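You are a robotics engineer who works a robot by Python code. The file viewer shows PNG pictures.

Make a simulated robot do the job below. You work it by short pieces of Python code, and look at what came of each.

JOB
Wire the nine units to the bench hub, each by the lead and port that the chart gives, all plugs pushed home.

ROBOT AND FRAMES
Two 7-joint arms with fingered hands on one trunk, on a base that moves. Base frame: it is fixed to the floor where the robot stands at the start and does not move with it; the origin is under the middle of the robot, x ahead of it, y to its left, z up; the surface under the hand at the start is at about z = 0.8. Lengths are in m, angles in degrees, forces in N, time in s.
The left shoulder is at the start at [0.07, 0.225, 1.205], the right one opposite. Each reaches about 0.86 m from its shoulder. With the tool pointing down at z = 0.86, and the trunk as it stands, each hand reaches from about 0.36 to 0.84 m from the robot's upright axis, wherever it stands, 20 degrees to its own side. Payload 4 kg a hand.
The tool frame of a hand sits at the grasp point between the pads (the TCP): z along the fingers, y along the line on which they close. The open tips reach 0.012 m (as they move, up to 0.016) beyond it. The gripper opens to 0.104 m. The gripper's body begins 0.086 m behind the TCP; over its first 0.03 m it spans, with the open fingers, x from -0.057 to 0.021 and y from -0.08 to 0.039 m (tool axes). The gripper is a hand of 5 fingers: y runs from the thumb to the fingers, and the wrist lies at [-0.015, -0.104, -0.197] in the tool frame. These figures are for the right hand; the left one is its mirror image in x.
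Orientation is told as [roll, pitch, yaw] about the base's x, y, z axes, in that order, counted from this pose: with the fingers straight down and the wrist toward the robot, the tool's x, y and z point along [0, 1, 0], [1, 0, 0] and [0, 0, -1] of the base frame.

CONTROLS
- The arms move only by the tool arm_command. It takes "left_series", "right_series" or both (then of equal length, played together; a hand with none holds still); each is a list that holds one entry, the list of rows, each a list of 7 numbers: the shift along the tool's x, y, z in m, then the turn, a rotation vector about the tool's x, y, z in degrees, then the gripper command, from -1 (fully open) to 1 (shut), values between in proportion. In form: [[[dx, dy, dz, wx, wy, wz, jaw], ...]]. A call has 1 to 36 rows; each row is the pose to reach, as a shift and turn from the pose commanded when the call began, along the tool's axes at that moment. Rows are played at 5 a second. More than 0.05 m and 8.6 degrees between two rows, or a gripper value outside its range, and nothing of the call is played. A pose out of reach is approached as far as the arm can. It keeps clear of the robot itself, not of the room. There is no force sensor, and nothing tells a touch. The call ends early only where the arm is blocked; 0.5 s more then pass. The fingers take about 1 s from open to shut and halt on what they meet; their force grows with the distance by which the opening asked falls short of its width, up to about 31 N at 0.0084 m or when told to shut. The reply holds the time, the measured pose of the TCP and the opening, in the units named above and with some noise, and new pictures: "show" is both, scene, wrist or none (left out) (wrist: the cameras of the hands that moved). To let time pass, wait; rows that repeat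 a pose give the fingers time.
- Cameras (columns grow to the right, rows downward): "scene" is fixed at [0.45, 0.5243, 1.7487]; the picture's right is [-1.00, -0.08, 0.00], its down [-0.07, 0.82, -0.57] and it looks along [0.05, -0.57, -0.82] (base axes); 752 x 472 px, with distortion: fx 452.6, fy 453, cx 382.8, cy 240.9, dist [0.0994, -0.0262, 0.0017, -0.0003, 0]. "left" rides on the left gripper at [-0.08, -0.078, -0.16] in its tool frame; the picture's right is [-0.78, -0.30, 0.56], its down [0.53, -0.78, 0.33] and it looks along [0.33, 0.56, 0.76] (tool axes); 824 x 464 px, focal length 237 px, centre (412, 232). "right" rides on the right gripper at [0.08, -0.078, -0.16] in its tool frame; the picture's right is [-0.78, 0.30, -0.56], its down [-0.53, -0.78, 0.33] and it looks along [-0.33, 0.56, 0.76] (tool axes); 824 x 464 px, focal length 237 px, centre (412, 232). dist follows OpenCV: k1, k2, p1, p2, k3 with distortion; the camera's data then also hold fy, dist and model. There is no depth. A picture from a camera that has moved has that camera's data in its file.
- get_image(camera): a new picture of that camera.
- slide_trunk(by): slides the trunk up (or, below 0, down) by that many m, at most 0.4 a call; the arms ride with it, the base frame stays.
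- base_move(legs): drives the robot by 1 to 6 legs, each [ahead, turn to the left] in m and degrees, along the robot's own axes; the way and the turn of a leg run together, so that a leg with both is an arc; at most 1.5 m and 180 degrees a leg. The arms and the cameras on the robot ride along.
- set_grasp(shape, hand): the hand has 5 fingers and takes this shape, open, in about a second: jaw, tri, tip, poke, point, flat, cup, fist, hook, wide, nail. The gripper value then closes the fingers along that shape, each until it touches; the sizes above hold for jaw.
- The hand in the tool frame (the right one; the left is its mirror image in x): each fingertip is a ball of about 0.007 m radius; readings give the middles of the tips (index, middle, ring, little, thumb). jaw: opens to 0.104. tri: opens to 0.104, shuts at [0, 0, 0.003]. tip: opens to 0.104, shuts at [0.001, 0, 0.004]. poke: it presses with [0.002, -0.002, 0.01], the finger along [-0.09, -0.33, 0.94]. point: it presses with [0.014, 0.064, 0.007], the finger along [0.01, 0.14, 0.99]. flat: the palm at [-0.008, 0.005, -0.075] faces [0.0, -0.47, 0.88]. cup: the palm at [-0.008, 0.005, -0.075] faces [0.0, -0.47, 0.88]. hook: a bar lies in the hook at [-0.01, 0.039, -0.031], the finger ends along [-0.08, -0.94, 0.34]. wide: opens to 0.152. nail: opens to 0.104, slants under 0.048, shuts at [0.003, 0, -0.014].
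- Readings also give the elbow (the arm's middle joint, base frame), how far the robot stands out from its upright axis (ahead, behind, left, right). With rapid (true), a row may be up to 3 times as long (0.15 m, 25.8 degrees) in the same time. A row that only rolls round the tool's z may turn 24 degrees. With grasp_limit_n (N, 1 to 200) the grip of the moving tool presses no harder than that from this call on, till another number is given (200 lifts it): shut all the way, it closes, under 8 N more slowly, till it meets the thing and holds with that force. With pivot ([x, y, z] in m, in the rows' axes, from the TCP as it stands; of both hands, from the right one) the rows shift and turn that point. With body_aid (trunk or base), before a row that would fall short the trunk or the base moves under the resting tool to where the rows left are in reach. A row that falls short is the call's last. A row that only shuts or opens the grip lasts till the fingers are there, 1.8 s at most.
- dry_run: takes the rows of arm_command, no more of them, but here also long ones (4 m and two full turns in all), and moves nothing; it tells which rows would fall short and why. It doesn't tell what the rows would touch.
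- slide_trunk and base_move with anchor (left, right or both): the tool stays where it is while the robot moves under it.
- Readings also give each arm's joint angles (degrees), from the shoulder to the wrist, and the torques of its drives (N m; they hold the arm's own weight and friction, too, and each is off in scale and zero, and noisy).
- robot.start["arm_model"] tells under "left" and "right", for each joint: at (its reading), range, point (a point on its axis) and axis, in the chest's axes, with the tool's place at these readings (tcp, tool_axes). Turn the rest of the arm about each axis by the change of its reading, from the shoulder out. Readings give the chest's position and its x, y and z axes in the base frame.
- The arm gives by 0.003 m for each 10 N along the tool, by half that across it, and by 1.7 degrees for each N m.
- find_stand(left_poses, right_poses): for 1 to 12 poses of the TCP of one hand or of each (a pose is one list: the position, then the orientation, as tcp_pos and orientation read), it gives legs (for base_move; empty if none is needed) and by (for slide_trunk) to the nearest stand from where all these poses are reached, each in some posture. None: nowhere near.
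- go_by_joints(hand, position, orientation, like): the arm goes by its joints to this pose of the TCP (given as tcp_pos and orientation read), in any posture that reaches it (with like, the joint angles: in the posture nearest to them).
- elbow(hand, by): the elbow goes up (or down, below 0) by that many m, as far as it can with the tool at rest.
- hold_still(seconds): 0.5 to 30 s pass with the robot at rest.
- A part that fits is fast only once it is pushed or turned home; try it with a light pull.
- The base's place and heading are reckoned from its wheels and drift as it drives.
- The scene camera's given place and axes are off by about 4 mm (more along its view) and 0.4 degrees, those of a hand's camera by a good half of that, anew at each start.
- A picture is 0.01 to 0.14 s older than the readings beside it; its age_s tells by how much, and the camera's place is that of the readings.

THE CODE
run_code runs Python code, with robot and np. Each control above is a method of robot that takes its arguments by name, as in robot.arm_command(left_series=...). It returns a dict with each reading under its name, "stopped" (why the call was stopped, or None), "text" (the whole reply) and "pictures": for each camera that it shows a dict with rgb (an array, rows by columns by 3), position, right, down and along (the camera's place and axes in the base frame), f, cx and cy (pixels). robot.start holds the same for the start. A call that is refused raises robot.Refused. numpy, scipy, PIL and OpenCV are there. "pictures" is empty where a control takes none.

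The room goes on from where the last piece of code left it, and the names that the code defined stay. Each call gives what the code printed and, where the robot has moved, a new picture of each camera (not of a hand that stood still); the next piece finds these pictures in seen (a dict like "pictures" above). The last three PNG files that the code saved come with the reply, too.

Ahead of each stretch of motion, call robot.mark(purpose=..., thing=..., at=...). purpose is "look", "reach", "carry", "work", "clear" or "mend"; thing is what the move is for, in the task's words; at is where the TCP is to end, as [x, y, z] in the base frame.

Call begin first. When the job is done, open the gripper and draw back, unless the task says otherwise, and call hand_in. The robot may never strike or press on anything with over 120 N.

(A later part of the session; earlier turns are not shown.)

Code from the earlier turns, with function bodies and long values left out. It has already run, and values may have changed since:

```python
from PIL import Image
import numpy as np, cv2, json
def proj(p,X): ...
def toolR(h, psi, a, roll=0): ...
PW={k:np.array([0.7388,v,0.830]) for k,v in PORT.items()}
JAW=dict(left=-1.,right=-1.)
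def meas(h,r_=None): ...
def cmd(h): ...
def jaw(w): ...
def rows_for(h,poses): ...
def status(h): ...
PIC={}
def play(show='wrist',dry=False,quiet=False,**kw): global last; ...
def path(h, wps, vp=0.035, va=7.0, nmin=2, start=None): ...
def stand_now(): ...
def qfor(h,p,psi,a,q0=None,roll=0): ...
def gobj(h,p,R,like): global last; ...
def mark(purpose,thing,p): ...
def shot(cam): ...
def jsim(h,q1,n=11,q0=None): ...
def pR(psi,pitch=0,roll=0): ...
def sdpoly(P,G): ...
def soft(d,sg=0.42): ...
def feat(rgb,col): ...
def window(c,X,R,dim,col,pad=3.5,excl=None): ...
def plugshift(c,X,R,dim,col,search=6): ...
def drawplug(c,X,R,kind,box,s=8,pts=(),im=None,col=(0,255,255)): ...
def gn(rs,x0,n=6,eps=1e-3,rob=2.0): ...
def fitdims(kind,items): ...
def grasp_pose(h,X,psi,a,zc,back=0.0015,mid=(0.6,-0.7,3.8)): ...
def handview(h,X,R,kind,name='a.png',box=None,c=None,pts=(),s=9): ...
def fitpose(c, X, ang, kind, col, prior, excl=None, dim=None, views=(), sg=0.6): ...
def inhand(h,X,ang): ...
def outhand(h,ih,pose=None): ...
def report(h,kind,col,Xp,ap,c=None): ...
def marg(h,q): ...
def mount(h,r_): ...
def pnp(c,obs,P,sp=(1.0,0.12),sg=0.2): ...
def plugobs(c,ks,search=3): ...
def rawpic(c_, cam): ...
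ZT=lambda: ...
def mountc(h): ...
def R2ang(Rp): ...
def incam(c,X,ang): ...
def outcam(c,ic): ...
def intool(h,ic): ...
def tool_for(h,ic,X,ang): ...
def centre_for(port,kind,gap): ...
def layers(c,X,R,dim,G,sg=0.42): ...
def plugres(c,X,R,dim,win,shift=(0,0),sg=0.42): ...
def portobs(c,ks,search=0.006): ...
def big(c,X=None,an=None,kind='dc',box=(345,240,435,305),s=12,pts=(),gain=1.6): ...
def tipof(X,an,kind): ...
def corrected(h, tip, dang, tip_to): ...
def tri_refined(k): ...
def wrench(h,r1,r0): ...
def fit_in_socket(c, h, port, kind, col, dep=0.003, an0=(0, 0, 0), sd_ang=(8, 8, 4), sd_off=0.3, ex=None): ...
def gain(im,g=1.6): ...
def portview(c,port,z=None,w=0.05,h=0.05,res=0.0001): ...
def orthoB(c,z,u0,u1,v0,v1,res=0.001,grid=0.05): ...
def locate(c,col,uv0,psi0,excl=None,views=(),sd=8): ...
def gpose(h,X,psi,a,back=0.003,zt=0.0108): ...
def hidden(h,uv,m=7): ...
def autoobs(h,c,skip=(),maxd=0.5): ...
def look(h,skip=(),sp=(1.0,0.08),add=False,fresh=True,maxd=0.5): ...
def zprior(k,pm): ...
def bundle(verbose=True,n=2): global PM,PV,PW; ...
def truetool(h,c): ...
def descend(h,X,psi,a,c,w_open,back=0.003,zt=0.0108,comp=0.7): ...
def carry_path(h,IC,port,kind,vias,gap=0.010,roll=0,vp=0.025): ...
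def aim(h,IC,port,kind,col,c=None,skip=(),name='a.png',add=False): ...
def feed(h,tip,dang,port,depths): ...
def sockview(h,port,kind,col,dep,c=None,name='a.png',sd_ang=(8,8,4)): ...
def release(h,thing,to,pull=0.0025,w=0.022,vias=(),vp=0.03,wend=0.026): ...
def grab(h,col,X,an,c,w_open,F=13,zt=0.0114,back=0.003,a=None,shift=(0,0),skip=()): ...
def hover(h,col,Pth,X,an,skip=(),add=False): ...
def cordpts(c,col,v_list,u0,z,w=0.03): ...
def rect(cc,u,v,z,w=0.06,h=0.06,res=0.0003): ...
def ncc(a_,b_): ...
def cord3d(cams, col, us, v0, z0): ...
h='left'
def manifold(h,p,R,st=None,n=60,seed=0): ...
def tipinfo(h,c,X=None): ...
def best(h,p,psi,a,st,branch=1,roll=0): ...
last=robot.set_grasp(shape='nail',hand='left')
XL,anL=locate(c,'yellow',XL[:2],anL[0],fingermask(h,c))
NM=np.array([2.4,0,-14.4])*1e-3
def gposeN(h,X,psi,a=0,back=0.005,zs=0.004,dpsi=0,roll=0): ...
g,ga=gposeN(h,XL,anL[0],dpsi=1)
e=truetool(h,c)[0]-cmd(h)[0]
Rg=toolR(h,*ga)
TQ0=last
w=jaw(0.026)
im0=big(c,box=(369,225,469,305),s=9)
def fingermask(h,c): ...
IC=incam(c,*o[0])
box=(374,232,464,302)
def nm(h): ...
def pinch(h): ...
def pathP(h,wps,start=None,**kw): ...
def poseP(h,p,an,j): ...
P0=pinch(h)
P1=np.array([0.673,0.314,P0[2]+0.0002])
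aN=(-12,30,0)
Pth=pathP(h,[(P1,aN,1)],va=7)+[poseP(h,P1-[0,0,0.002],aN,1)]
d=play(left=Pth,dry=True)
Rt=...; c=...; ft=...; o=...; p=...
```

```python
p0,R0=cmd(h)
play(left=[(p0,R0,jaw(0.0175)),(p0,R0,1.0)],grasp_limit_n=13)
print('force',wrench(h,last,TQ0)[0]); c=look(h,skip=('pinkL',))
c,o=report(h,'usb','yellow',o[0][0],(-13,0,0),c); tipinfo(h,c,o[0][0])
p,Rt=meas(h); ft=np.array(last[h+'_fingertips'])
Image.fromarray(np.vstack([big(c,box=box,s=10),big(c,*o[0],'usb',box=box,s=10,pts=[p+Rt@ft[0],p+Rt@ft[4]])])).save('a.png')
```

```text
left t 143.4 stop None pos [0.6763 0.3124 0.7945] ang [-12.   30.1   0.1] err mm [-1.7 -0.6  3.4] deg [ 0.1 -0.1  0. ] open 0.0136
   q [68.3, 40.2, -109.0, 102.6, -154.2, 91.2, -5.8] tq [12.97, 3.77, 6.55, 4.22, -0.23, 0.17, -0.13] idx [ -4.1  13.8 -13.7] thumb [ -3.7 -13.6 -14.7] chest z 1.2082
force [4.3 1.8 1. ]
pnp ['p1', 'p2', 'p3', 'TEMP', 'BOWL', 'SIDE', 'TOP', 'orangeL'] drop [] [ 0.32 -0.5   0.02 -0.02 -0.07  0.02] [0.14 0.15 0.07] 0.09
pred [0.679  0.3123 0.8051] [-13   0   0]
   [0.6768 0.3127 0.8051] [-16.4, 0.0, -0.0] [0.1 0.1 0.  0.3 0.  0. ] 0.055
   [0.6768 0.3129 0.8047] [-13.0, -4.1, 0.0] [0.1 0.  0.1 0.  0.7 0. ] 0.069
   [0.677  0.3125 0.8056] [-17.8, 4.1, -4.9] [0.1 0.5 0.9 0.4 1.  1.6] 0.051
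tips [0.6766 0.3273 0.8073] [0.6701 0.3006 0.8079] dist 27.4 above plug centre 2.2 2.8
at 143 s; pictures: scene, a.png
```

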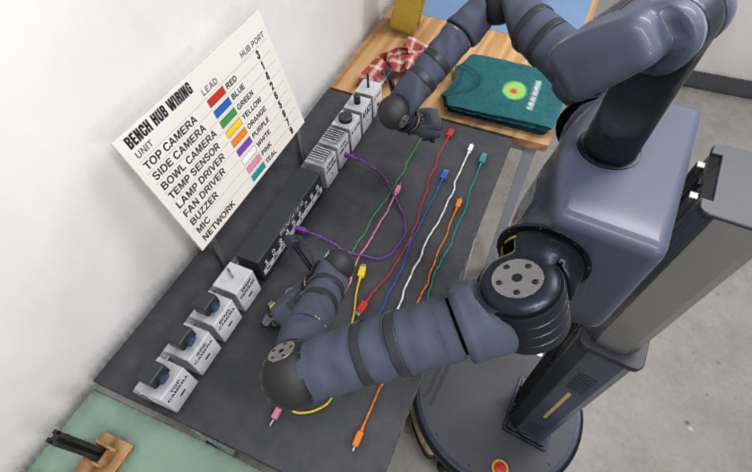

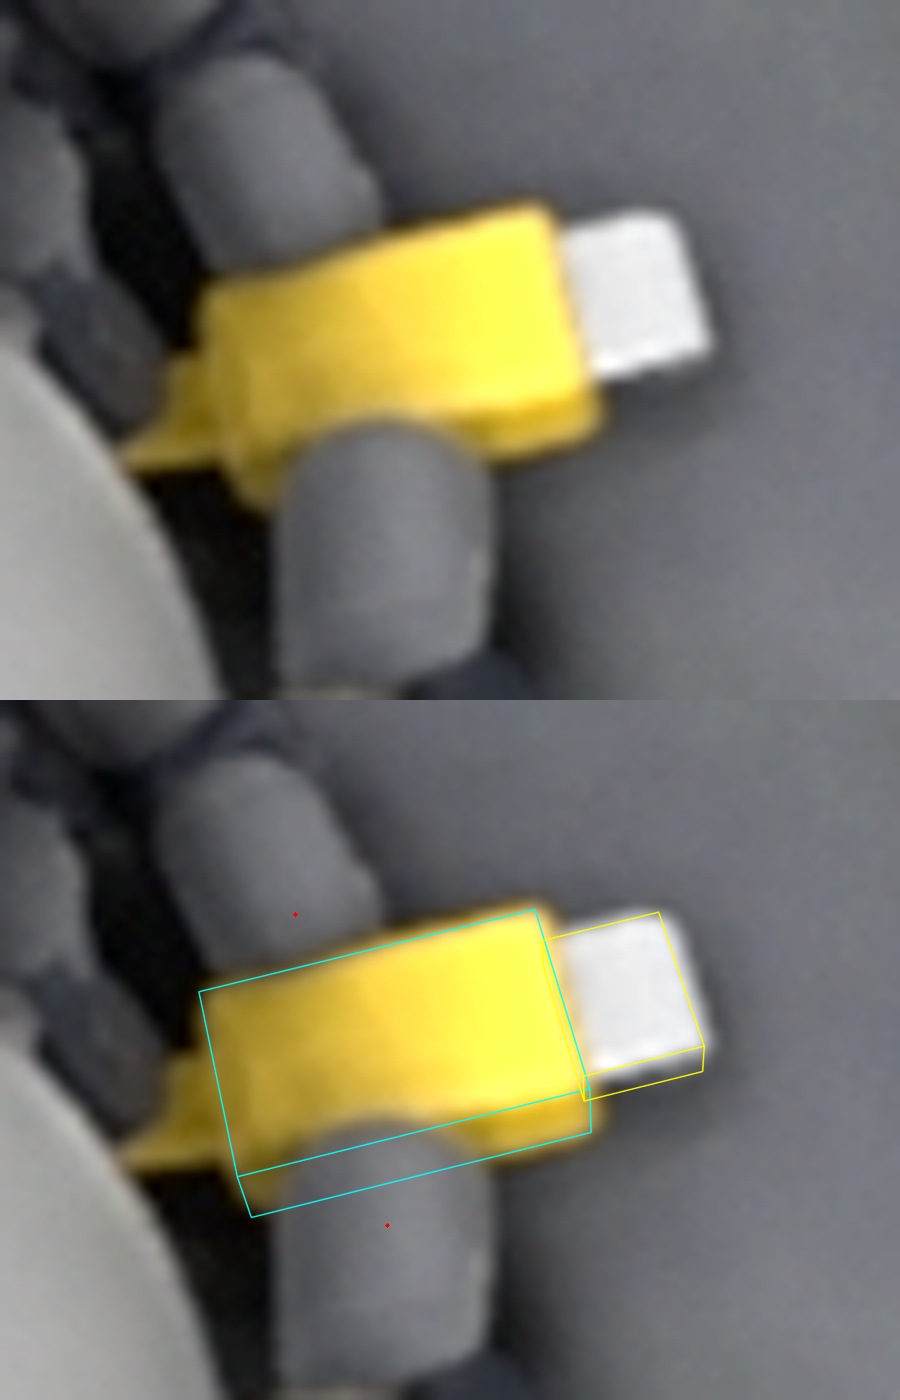

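```python
IC=incam(c,*o[0]); print(np.round(intool(h,IC)[0]*1e3,1))
p0,R0=cmd(h)
Pth,d=carry_path(h,IC,'TEMP','usb',[(p0+[0,0,0.012],(-11,30,0))],gap=0.007,vp=0.018)
if 'every row' in d['text']:
    play(left=Pth); c,o=aim(h,IC,'TEMP','usb','yellow',skip=('pinkL',))
```

```text
[ -5.9  -0.4 -10.2]
8 rows: every row is in reach
left fingertips at the last pose, as now bent (base frame): [[0.797, 0.079, 0.834], [0.763, 0.069, 0.862], [0.745, 0.071, 0.86], [0.733, 0.074, 0.86], [0.79, 0.052, 0.835]]
[0.7081 0.3119 0.8194] [ 4.5 30.   0.1]
left t 145.8 stop None pos [0.707  0.313  0.8206] ang [ 4.7 30.3  0.2] err mm [-1.   1.1  1.2] deg [ 0.1 -0.3  0.3] open 0.013
   q [75.9, 32.2, -110.5, 92.5, -137.4, 97.0, 2.1] tq [16.45, 3.29, 7.65, 2.85, -0.71, 0.76, -0.04] idx [ -1.9  13.9 -14.4] thumb [ -2.6 -13.2 -14.7] chest z 1.205
pnp ['p2', 'TEMP', 'BOWL', 'SIDE', 'TOP', 'orangeL'] drop ['p1'] [-0.33 -1.8   0.68  0.08 -0.03 -0.05] [0.17 0.29 0.13] 0.27
  tip-port [-6.6  2.7  0.8] ang [1.3, 0.0, 0.1] shift [-0.2 -0.  -0. ] 0.079
  tip-port [-6.4  2.1  2.5] ang [-0.5, 4.8, -7.5] shift [ 0.1  0.2 -0.2] 0.069
  pred tip-port [-6.4  2.3  0.8] [0.2, 0.0, 0.1] true-cmd [0.6 2.2 0.8]
at 146 s; pictures: scene, left, a.png
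```

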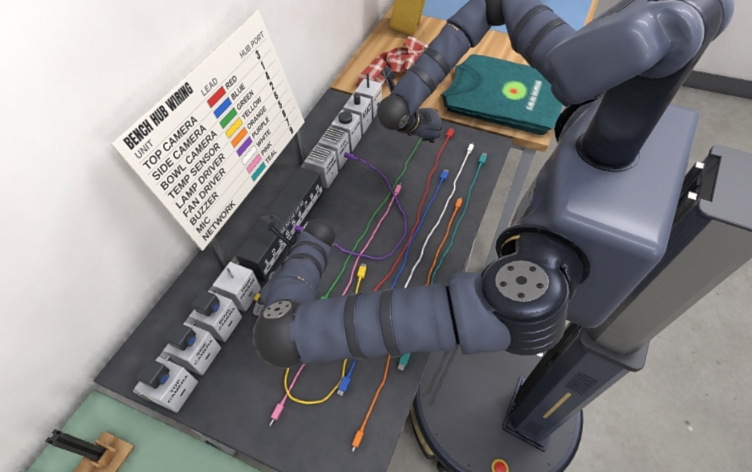

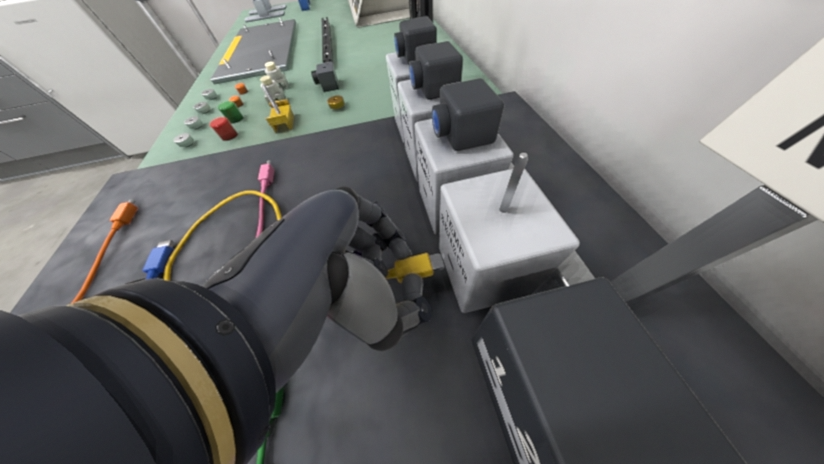

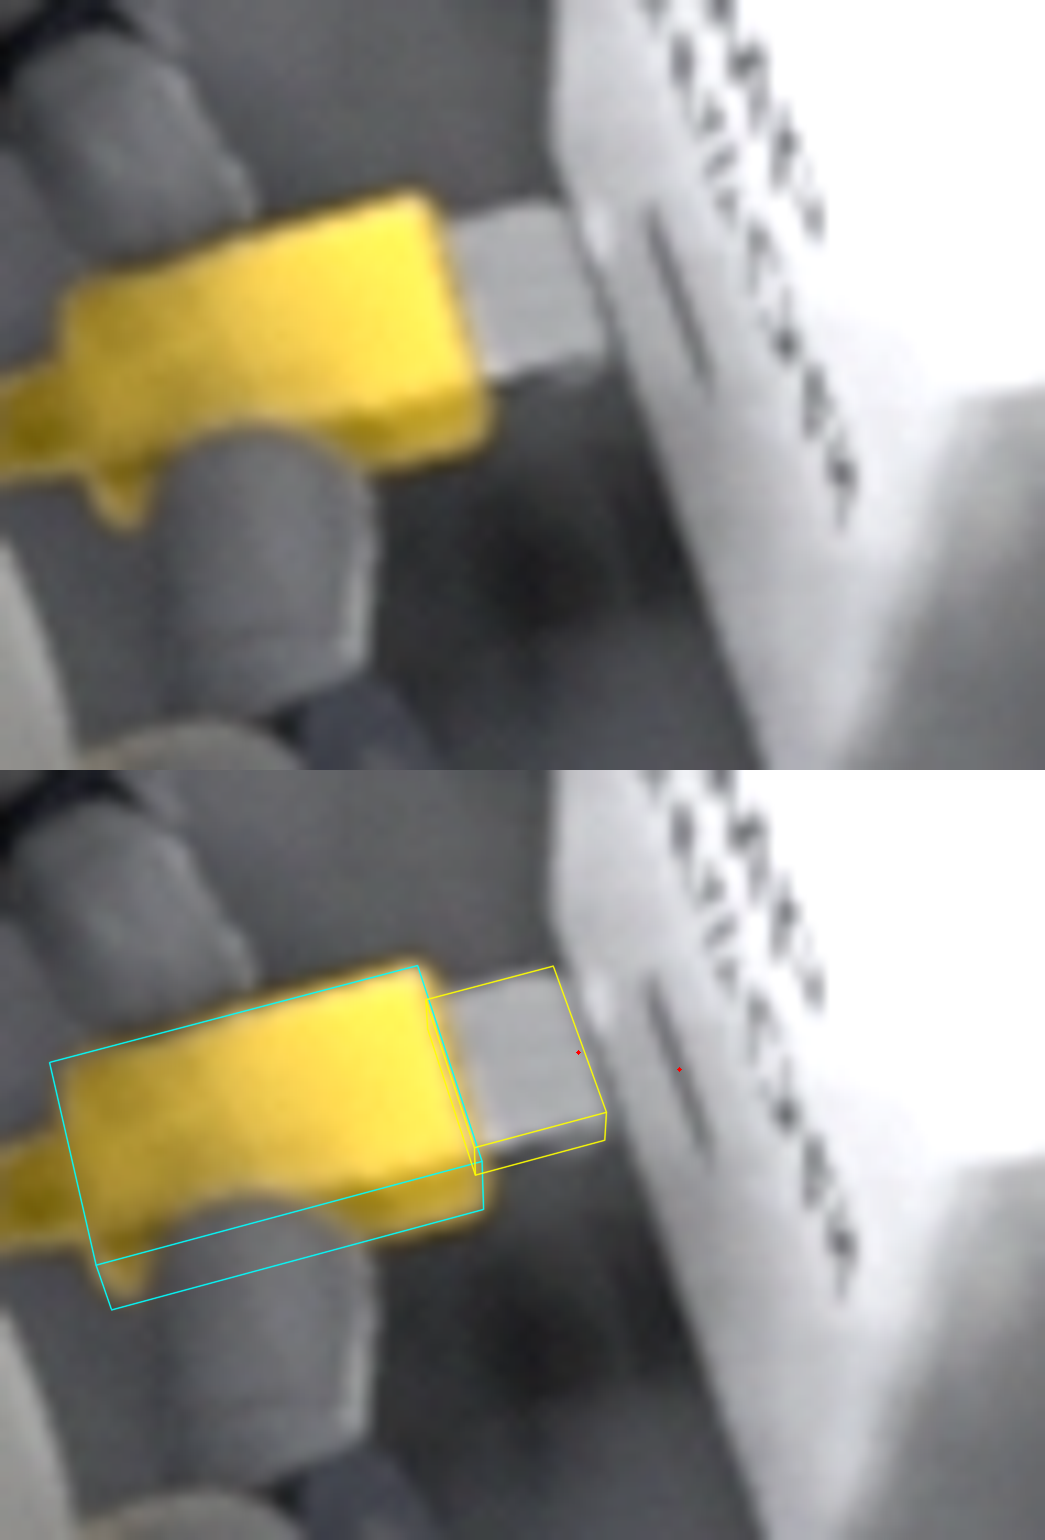

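```python
ims=[shot('scene') for i in range(3)]; cs=dict(ims[0]); cs['rgb']=np.mean([i['rgb'] for i in ims],0).astype(np.uint8)
u=proj(cs,[o[0][0]])[0]; bx=(int(u[0])-22,int(u[1])-20,int(u[0])+18,int(u[1])+18)
Image.fromarray(np.hstack([big(cs,box=bx,s=20,gain=1.1),big(cs,*o[0],'usb',box=bx,s=20,gain=1.1,pts=[PW['TEMP']])])).save('a.png')
print(portobs(cs,['TEMP','BOWL']),proj(cs,[PW['TEMP'],PW['BOWL']]))
```

```text
{'TEMP': array([250.6431152 , 294.08426338]), 'BOWL': array([230.33493582, 323.67256466])} [[250.62224322 294.00380853]
 [230.30093516 323.71438693]]
at 146 s; pictures: a.png
```

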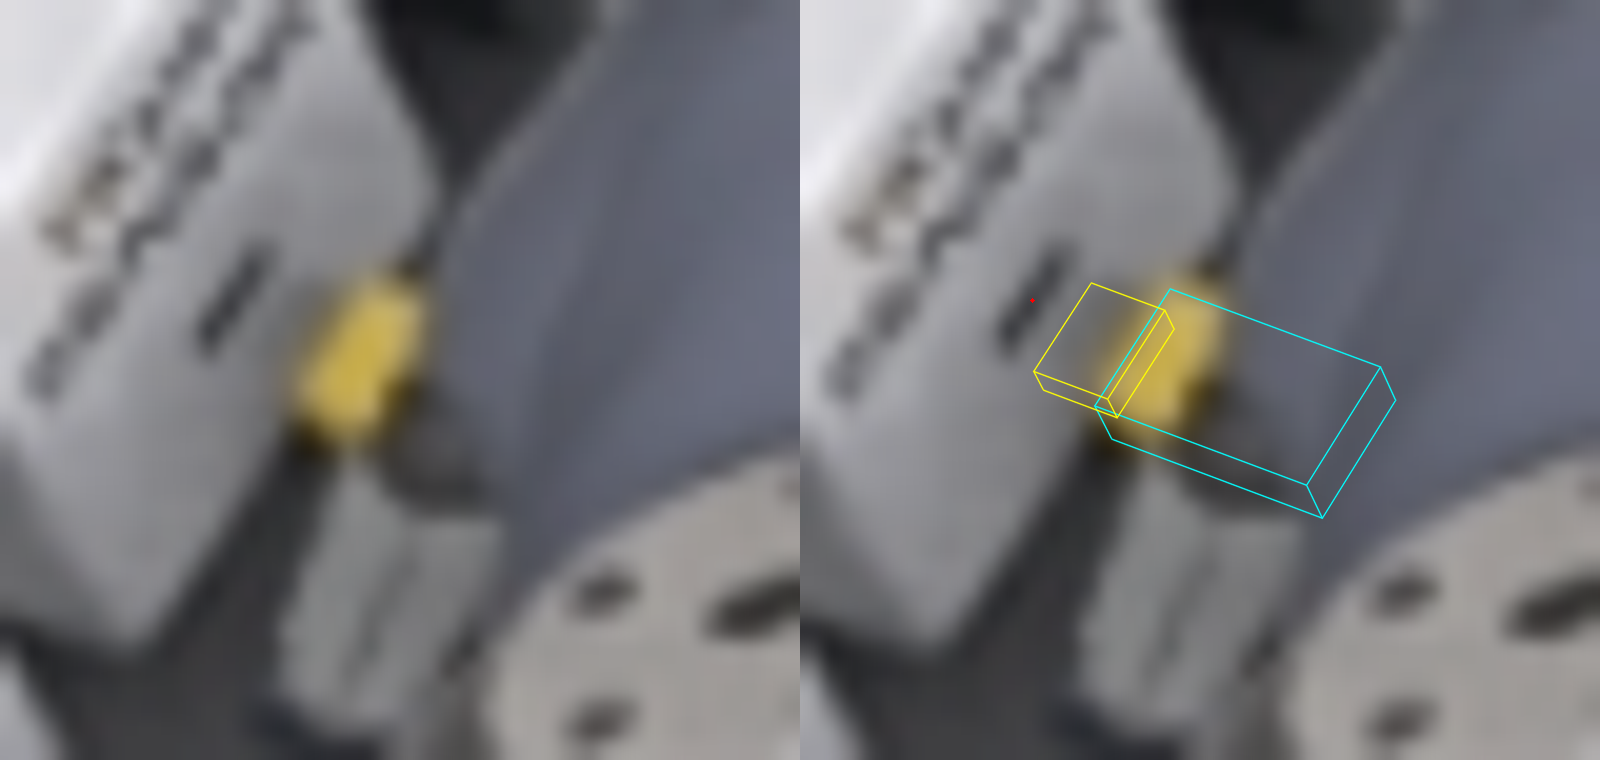

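```python
TQ0=last; mark('work','yellow plug into TEMP SENSOR',PW['TEMP']-[0.013,0,0.012])
tip=PW['TEMP']+np.array([-5.8,2.5,1.2])*1e-3
Pth=feed(h,tip,(-0.7,-0.5,0),'TEMP',[-0.004,-0.002])
play(left=Pth); c,o=aim(h,IC,'TEMP','usb','yellow',skip=('pinkL','p1','p2','p3'))
```

```text
left t 146.5 stop None pos [0.7117 0.3107 0.8182] ang [ 4.  29.7  0. ] err mm [-0.1  1.1 -0.2] deg [-0.1 -0.2  0.3] open 0.013
   q [75.9, 31.8, -110.4, 91.6, -137.2, 96.3, 1.1] tq [16.99, 1.76, 7.81, 2.68, -0.64, 0.7, -0.12] idx [ -1.9  13.9 -14.4] thumb [ -2.6 -13.2 -14.7] chest z 1.205
pnp ['BOWL', 'SIDE', 'orangeL'] drop ['TEMP'] [ 0.69  0.82 -0.83 -0.    0.01 -0.04] [0.33 0.36 0.45] 0.07
  tip-port [-3.3 -0.6 -0. ] ang [1.1, -0.3, -0.1] shift [-0.2 -0.1 -0. ] 0.074
  tip-port [-3.1 -1.4  1.9] ang [-1.2, 5.0, -6.5] shift [ 0.1  0.1 -0.2] 0.065
  pred tip-port [-3.1 -1.1 -0. ] [-0.4, -0.3, -0.1] true-cmd [0.2 1.2 1.1]
at 147 s; pictures: scene, left, a.png
```

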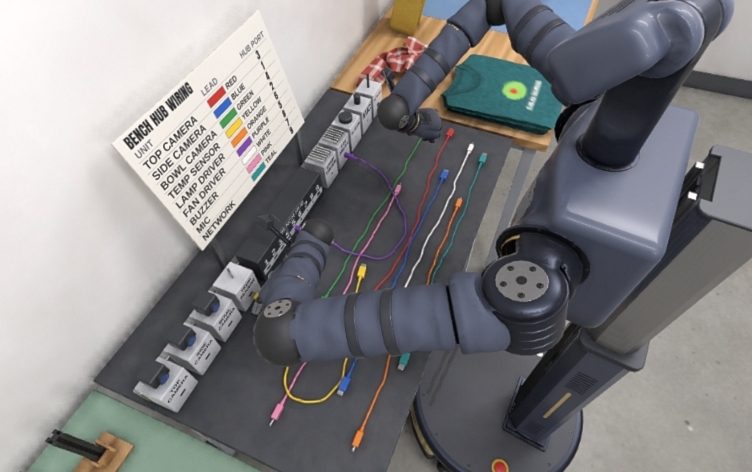

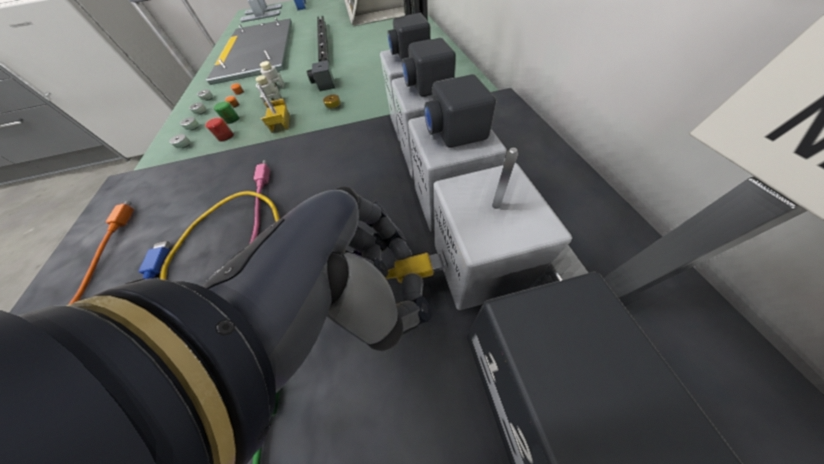

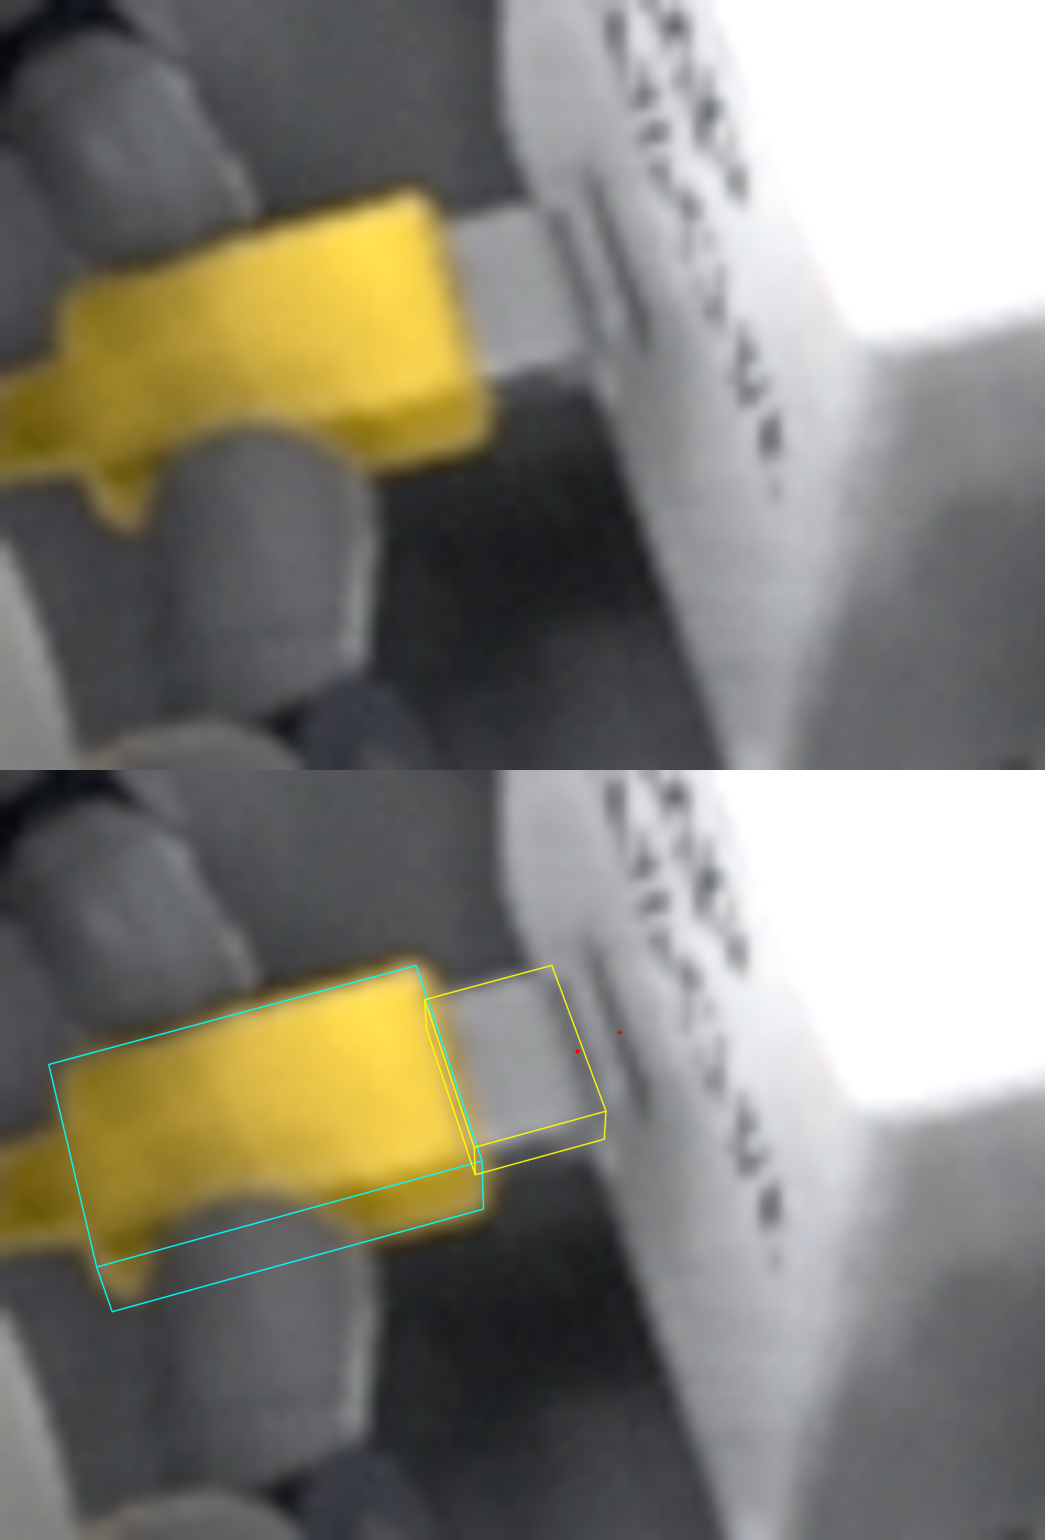

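```python
tip=PW['TEMP']+np.array([-2.8,-0.5,0.3])*1e-3
Pth=feed(h,tip,(0,0,0),'TEMP',[-0.0005,0.002,0.006])
play(left=Pth)
c,Xs,as_,dep=sockview(h,'TEMP','usb','yellow',0.003,c=look(h,skip=('pinkL','TEMP','p1','p2','p3')))
```

```text
left t 147.6 stop None pos [0.718  0.3109 0.8175] ang [ 3.6 29.6  0. ] err mm [-2.5  0.7 -0.6] deg [-0.1 -0.1 -0.1] open 0.013
   q [76.0, 31.4, -110.5, 90.1, -137.3, 95.2, -0.1] tq [18.18, 1.16, 8.53, 1.35, -1.23, 0.47, 0.03] idx [ -1.9  13.9 -14.4] thumb [ -2.1 -12.6 -14.8] chest z 1.205
pnp ['BOWL', 'orangeL'] drop [] [ 0.06 -0.62  0.17 -0.    0.04 -0.21] [0.34 0.36 0.51] 0.11
socket fit: depth 2.0 of 9.5 off [1.4 0.6] yaw,pitch,roll [ -3.6   9.6 -13.8] sd [0.1 0.2 0.4 0.5 0.9 1. ] rms 0.082
force [-4.1  0.4  0.3] true-cmd [-1.6  2.9  0.4]
at 148 s; pictures: scene, left, a.png
```

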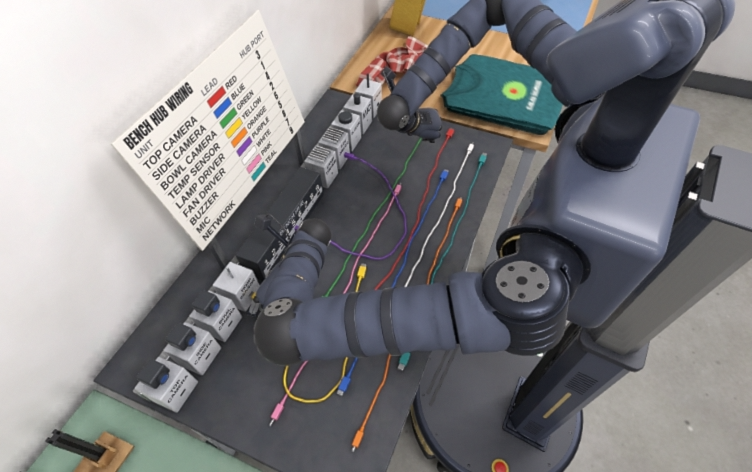

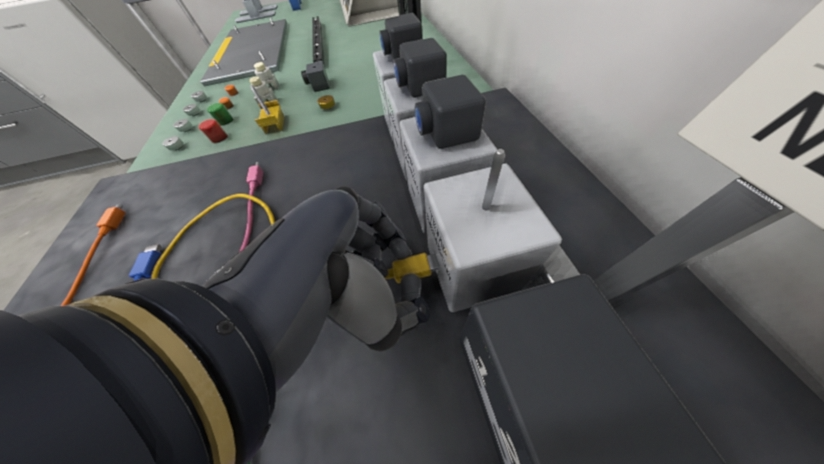

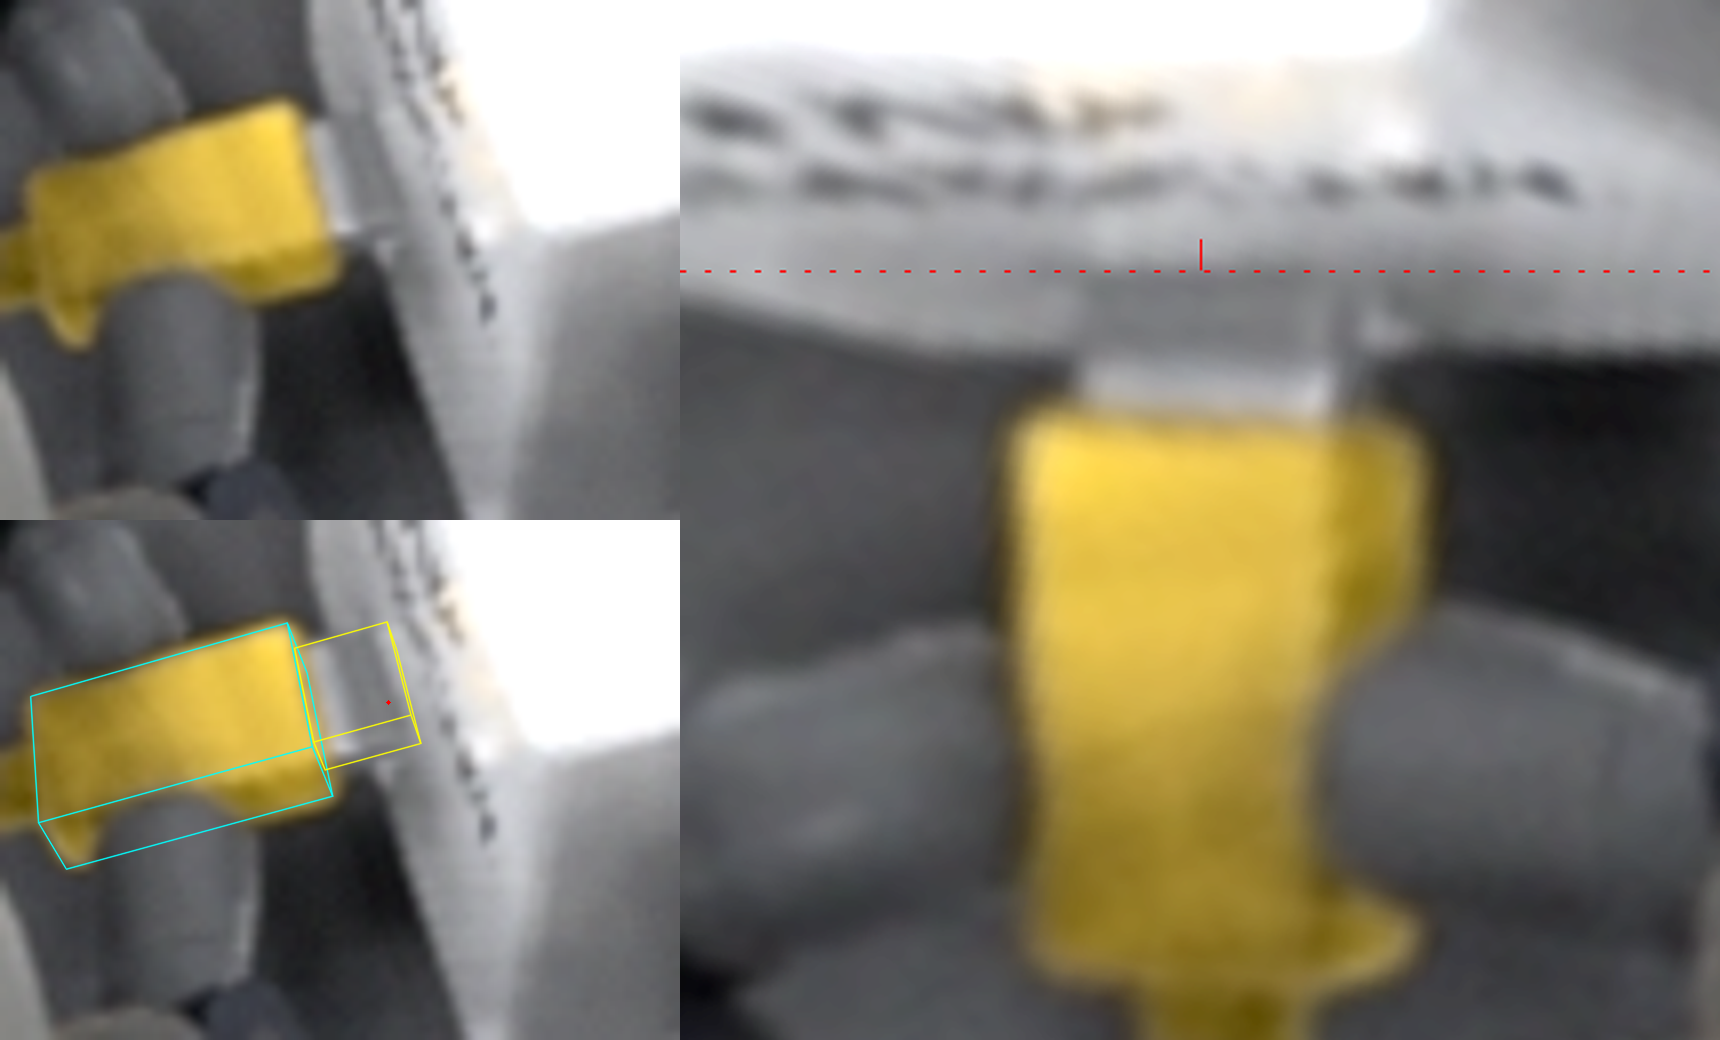

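```python
def push(h,ds,F=15,dv=0,dz=0):
    p0,R0=cmd(h); n=len(ds)
    return play(**{h:[(p0+[d_,dv*(i+1)/n,dz*(i+1)/n],R0,1) for i,d_ in enumerate(ds)]},grasp_limit_n=F)
push(h,[0.005,0.009,0.012])
c,Xs,as_,dep=sockview(h,'TEMP','usb','yellow',0.008,c=look(h,skip=('pinkL','TEMP','p1','p2','p3')),sd_ang=(3,3,2))
```

```text
left t 148.7 stop None pos [0.7279 0.3094 0.8182] ang [ 3.7 29.5  0.1] err mm [-4.6 -0.8  0.1] deg [-0.  0. -0.] open 0.0127
   q [76.0, 30.6, -110.3, 87.6, -137.0, 94.2, -1.5] tq [21.51, 1.96, 10.2, -0.42, -2.0, 0.38, 0.07] idx [ -1.9  13.9 -14.4] thumb [ -1.  -13.2 -16. ] chest z 1.2054
pnp ['orangeL'] drop [] [-0.16  0.63 -0.18 -0.02 -0.01 -0.03] [0.86 0.57 0.75] 0.02
socket fit: depth 3.5 of 9.5 off [-0.8 -0.3] yaw,pitch,roll [-4.1 18.2  0.8] sd [0.1 0.2 0.3 0.4 0.6 1.1] rms 0.106
force [-8.6 -0.3 -1. ] true-cmd [-5.   0.7 -1. ]
at 149 s; pictures: scene, left, a.png
```

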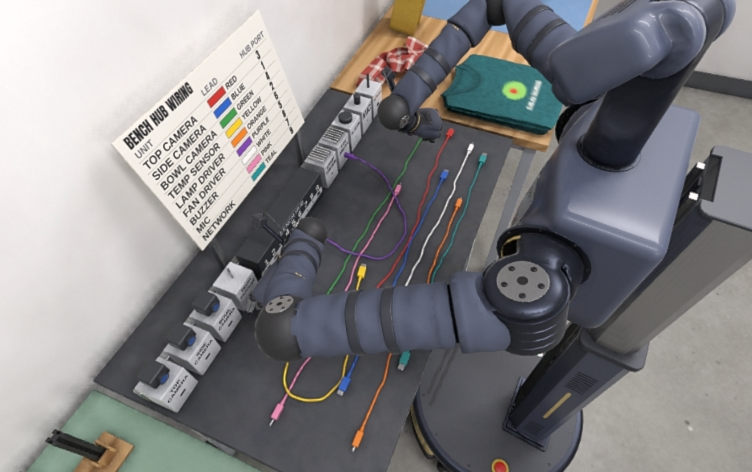

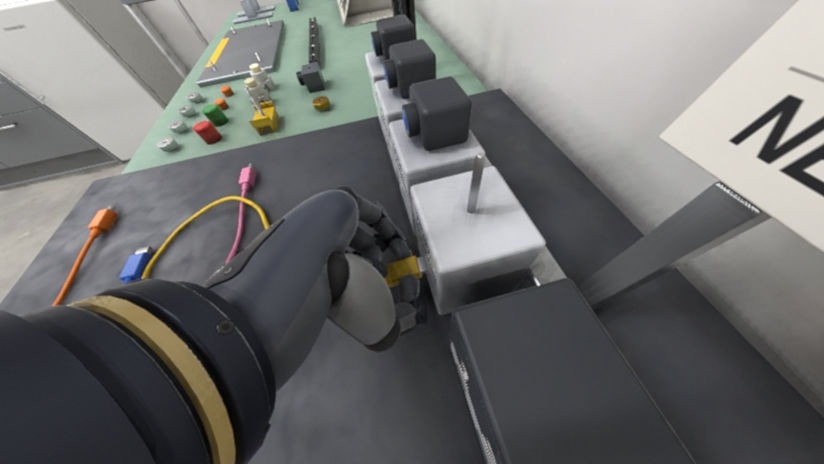

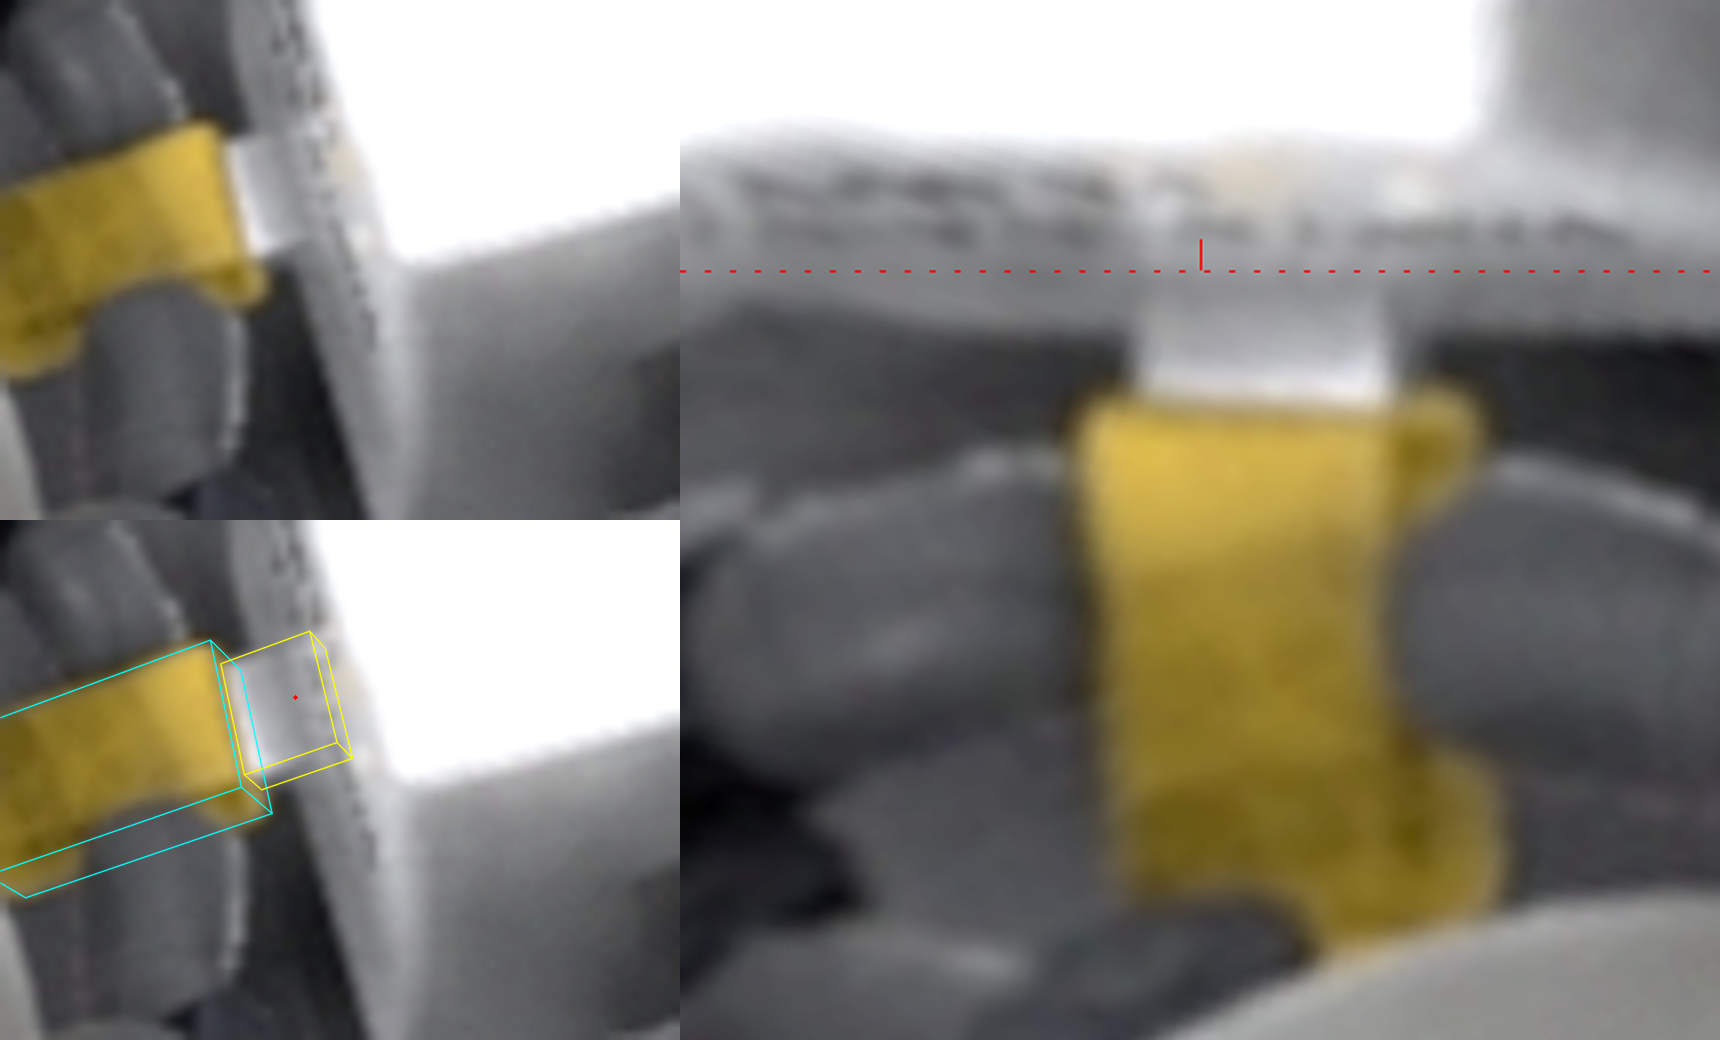

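```python
def lookavg(h,n=4,skip=()):
    ps=[robot.get_image(camera=h)['pictures'][h] for i in range(n)]; P=dict(ps[-1])
    for k in('position','right','down','along'): P[k]=np.mean([np.array(p[k]) for p in ps],0)
    M=np.array([P['right'],P['down'],P['along']]); U,_,Vt=np.linalg.svd(M); M=U@Vt; P['right'],P['down'],P['along']=M
    P['rgb']=np.round(np.mean([p['rgb'] for p in ps],0)).astype(np.uint8); PIC[h]=P
    return look(h,skip=skip,fresh=False,sp=(0.7,0.06))
push(h,[0.0,0.0],F=26,dv=0.0005,dz=0.002)
SK=('pinkL','TEMP','p1','p2','p3')
c,Xs,as_,dep=sockview(h,'TEMP','usb','yellow',0.005,c=lookavg(h,3,skip=SK),sd_ang=(3,3,2))
```

```text
left t 149.3 stop None pos [0.7291 0.3105 0.8197] ang [ 3.5 29.4  0.2] err mm [-3.4 -0.2 -0.4] deg [ 0.   0.1 -0.2] open 0.0119
   q [76.2, 30.7, -110.2, 87.8, -136.9, 94.3, -1.7] tq [21.67, 3.8, 9.53, -0.01, -1.99, 0.53, 0.21] idx [ -2.9  13.  -12.7] thumb [ -1.  -13.2 -16. ] chest z 1.2054
pnp ['orangeL'] drop [] [ 0.08 -0.57  0.08  0.02  0.01  0.03] [0.61 0.44 0.54] 0.04
socket fit: depth 5.3 of 9.5 off [ 0.6 -0.3] yaw,pitch,roll [-3.7 13.6 -8.1] sd [0.1 0.2 0.3 0.4 0.8 1.2] rms 0.09
force [-8.1 -1.3 -1.5] true-cmd [-3.3  0.8 -0.6]
at 149 s; pictures: scene, a.png
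```

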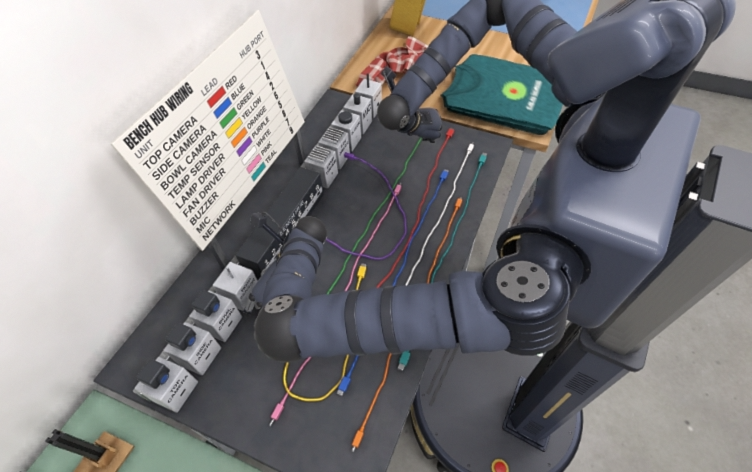

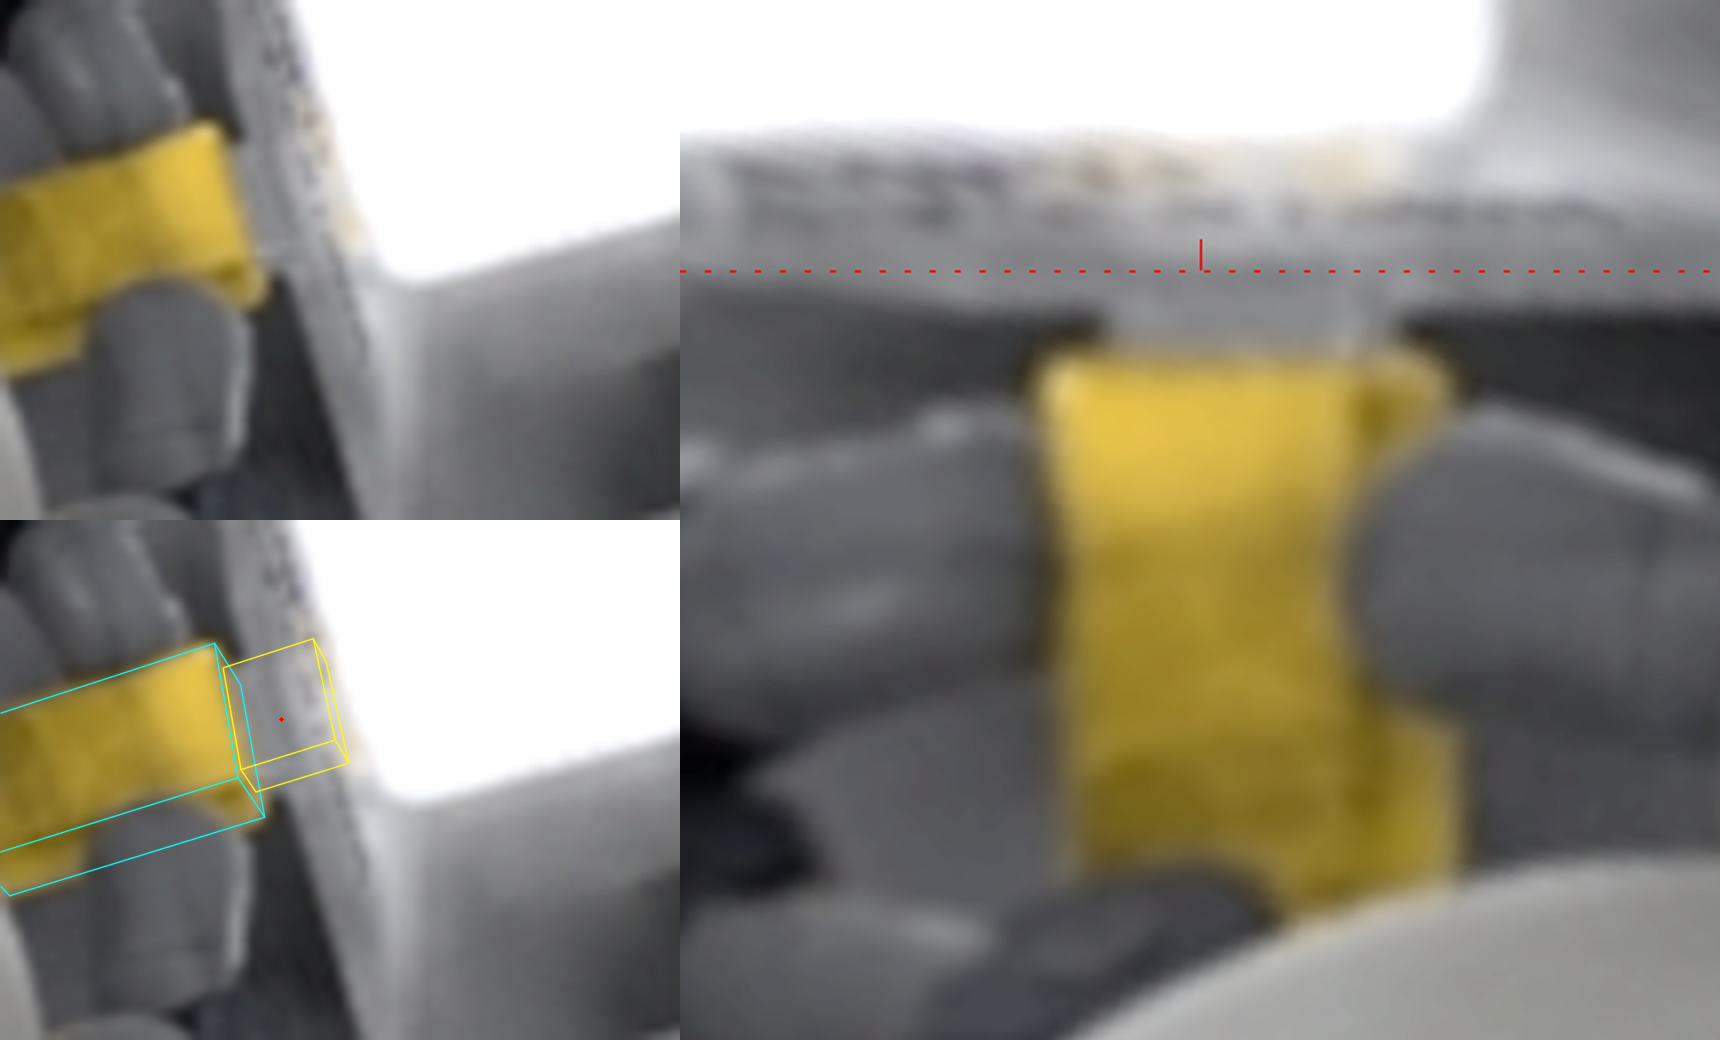

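```python
push(h,[0.004,0.0075],F=26,dz=0.0005)
c,Xs,as_,dep=sockview(h,'TEMP','usb','yellow',0.009,c=lookavg(h,3,skip=SK),sd_ang=(3,3,2))
```

```text
left t 150.6 stop None pos [0.7343 0.3098 0.8189] ang [ 3.5 29.4  0. ] err mm [-5.7 -0.9 -1.7] deg [-0.2  0.1 -0.2] open 0.0113
   q [76.2, 30.2, -110.1, 86.2, -136.7, 93.5, -2.6] tq [22.72, 2.34, 10.48, -1.87, -2.74, 0.08, 0.27] idx [ -2.9  13.  -12.7] thumb [  0.2 -11.8 -16.4] chest z 1.2056
pnp ['orangeL'] drop [] [-0.03 -0.08 -0.05  0.   -0.    0.  ] [0.61 0.43 0.54] 0.01
socket fit: depth 9.6 of 9.5 off [-0.2 -0.2] yaw,pitch,roll [-13.6  22.4   0.2] sd [0.1 0.2 0.3 0.5 0.6 1.2] rms 0.118
force [-13.8  -1.4   0. ] true-cmd [-6.2  0.8 -1.8]
at 151 s; pictures: scene, left, a.png
```

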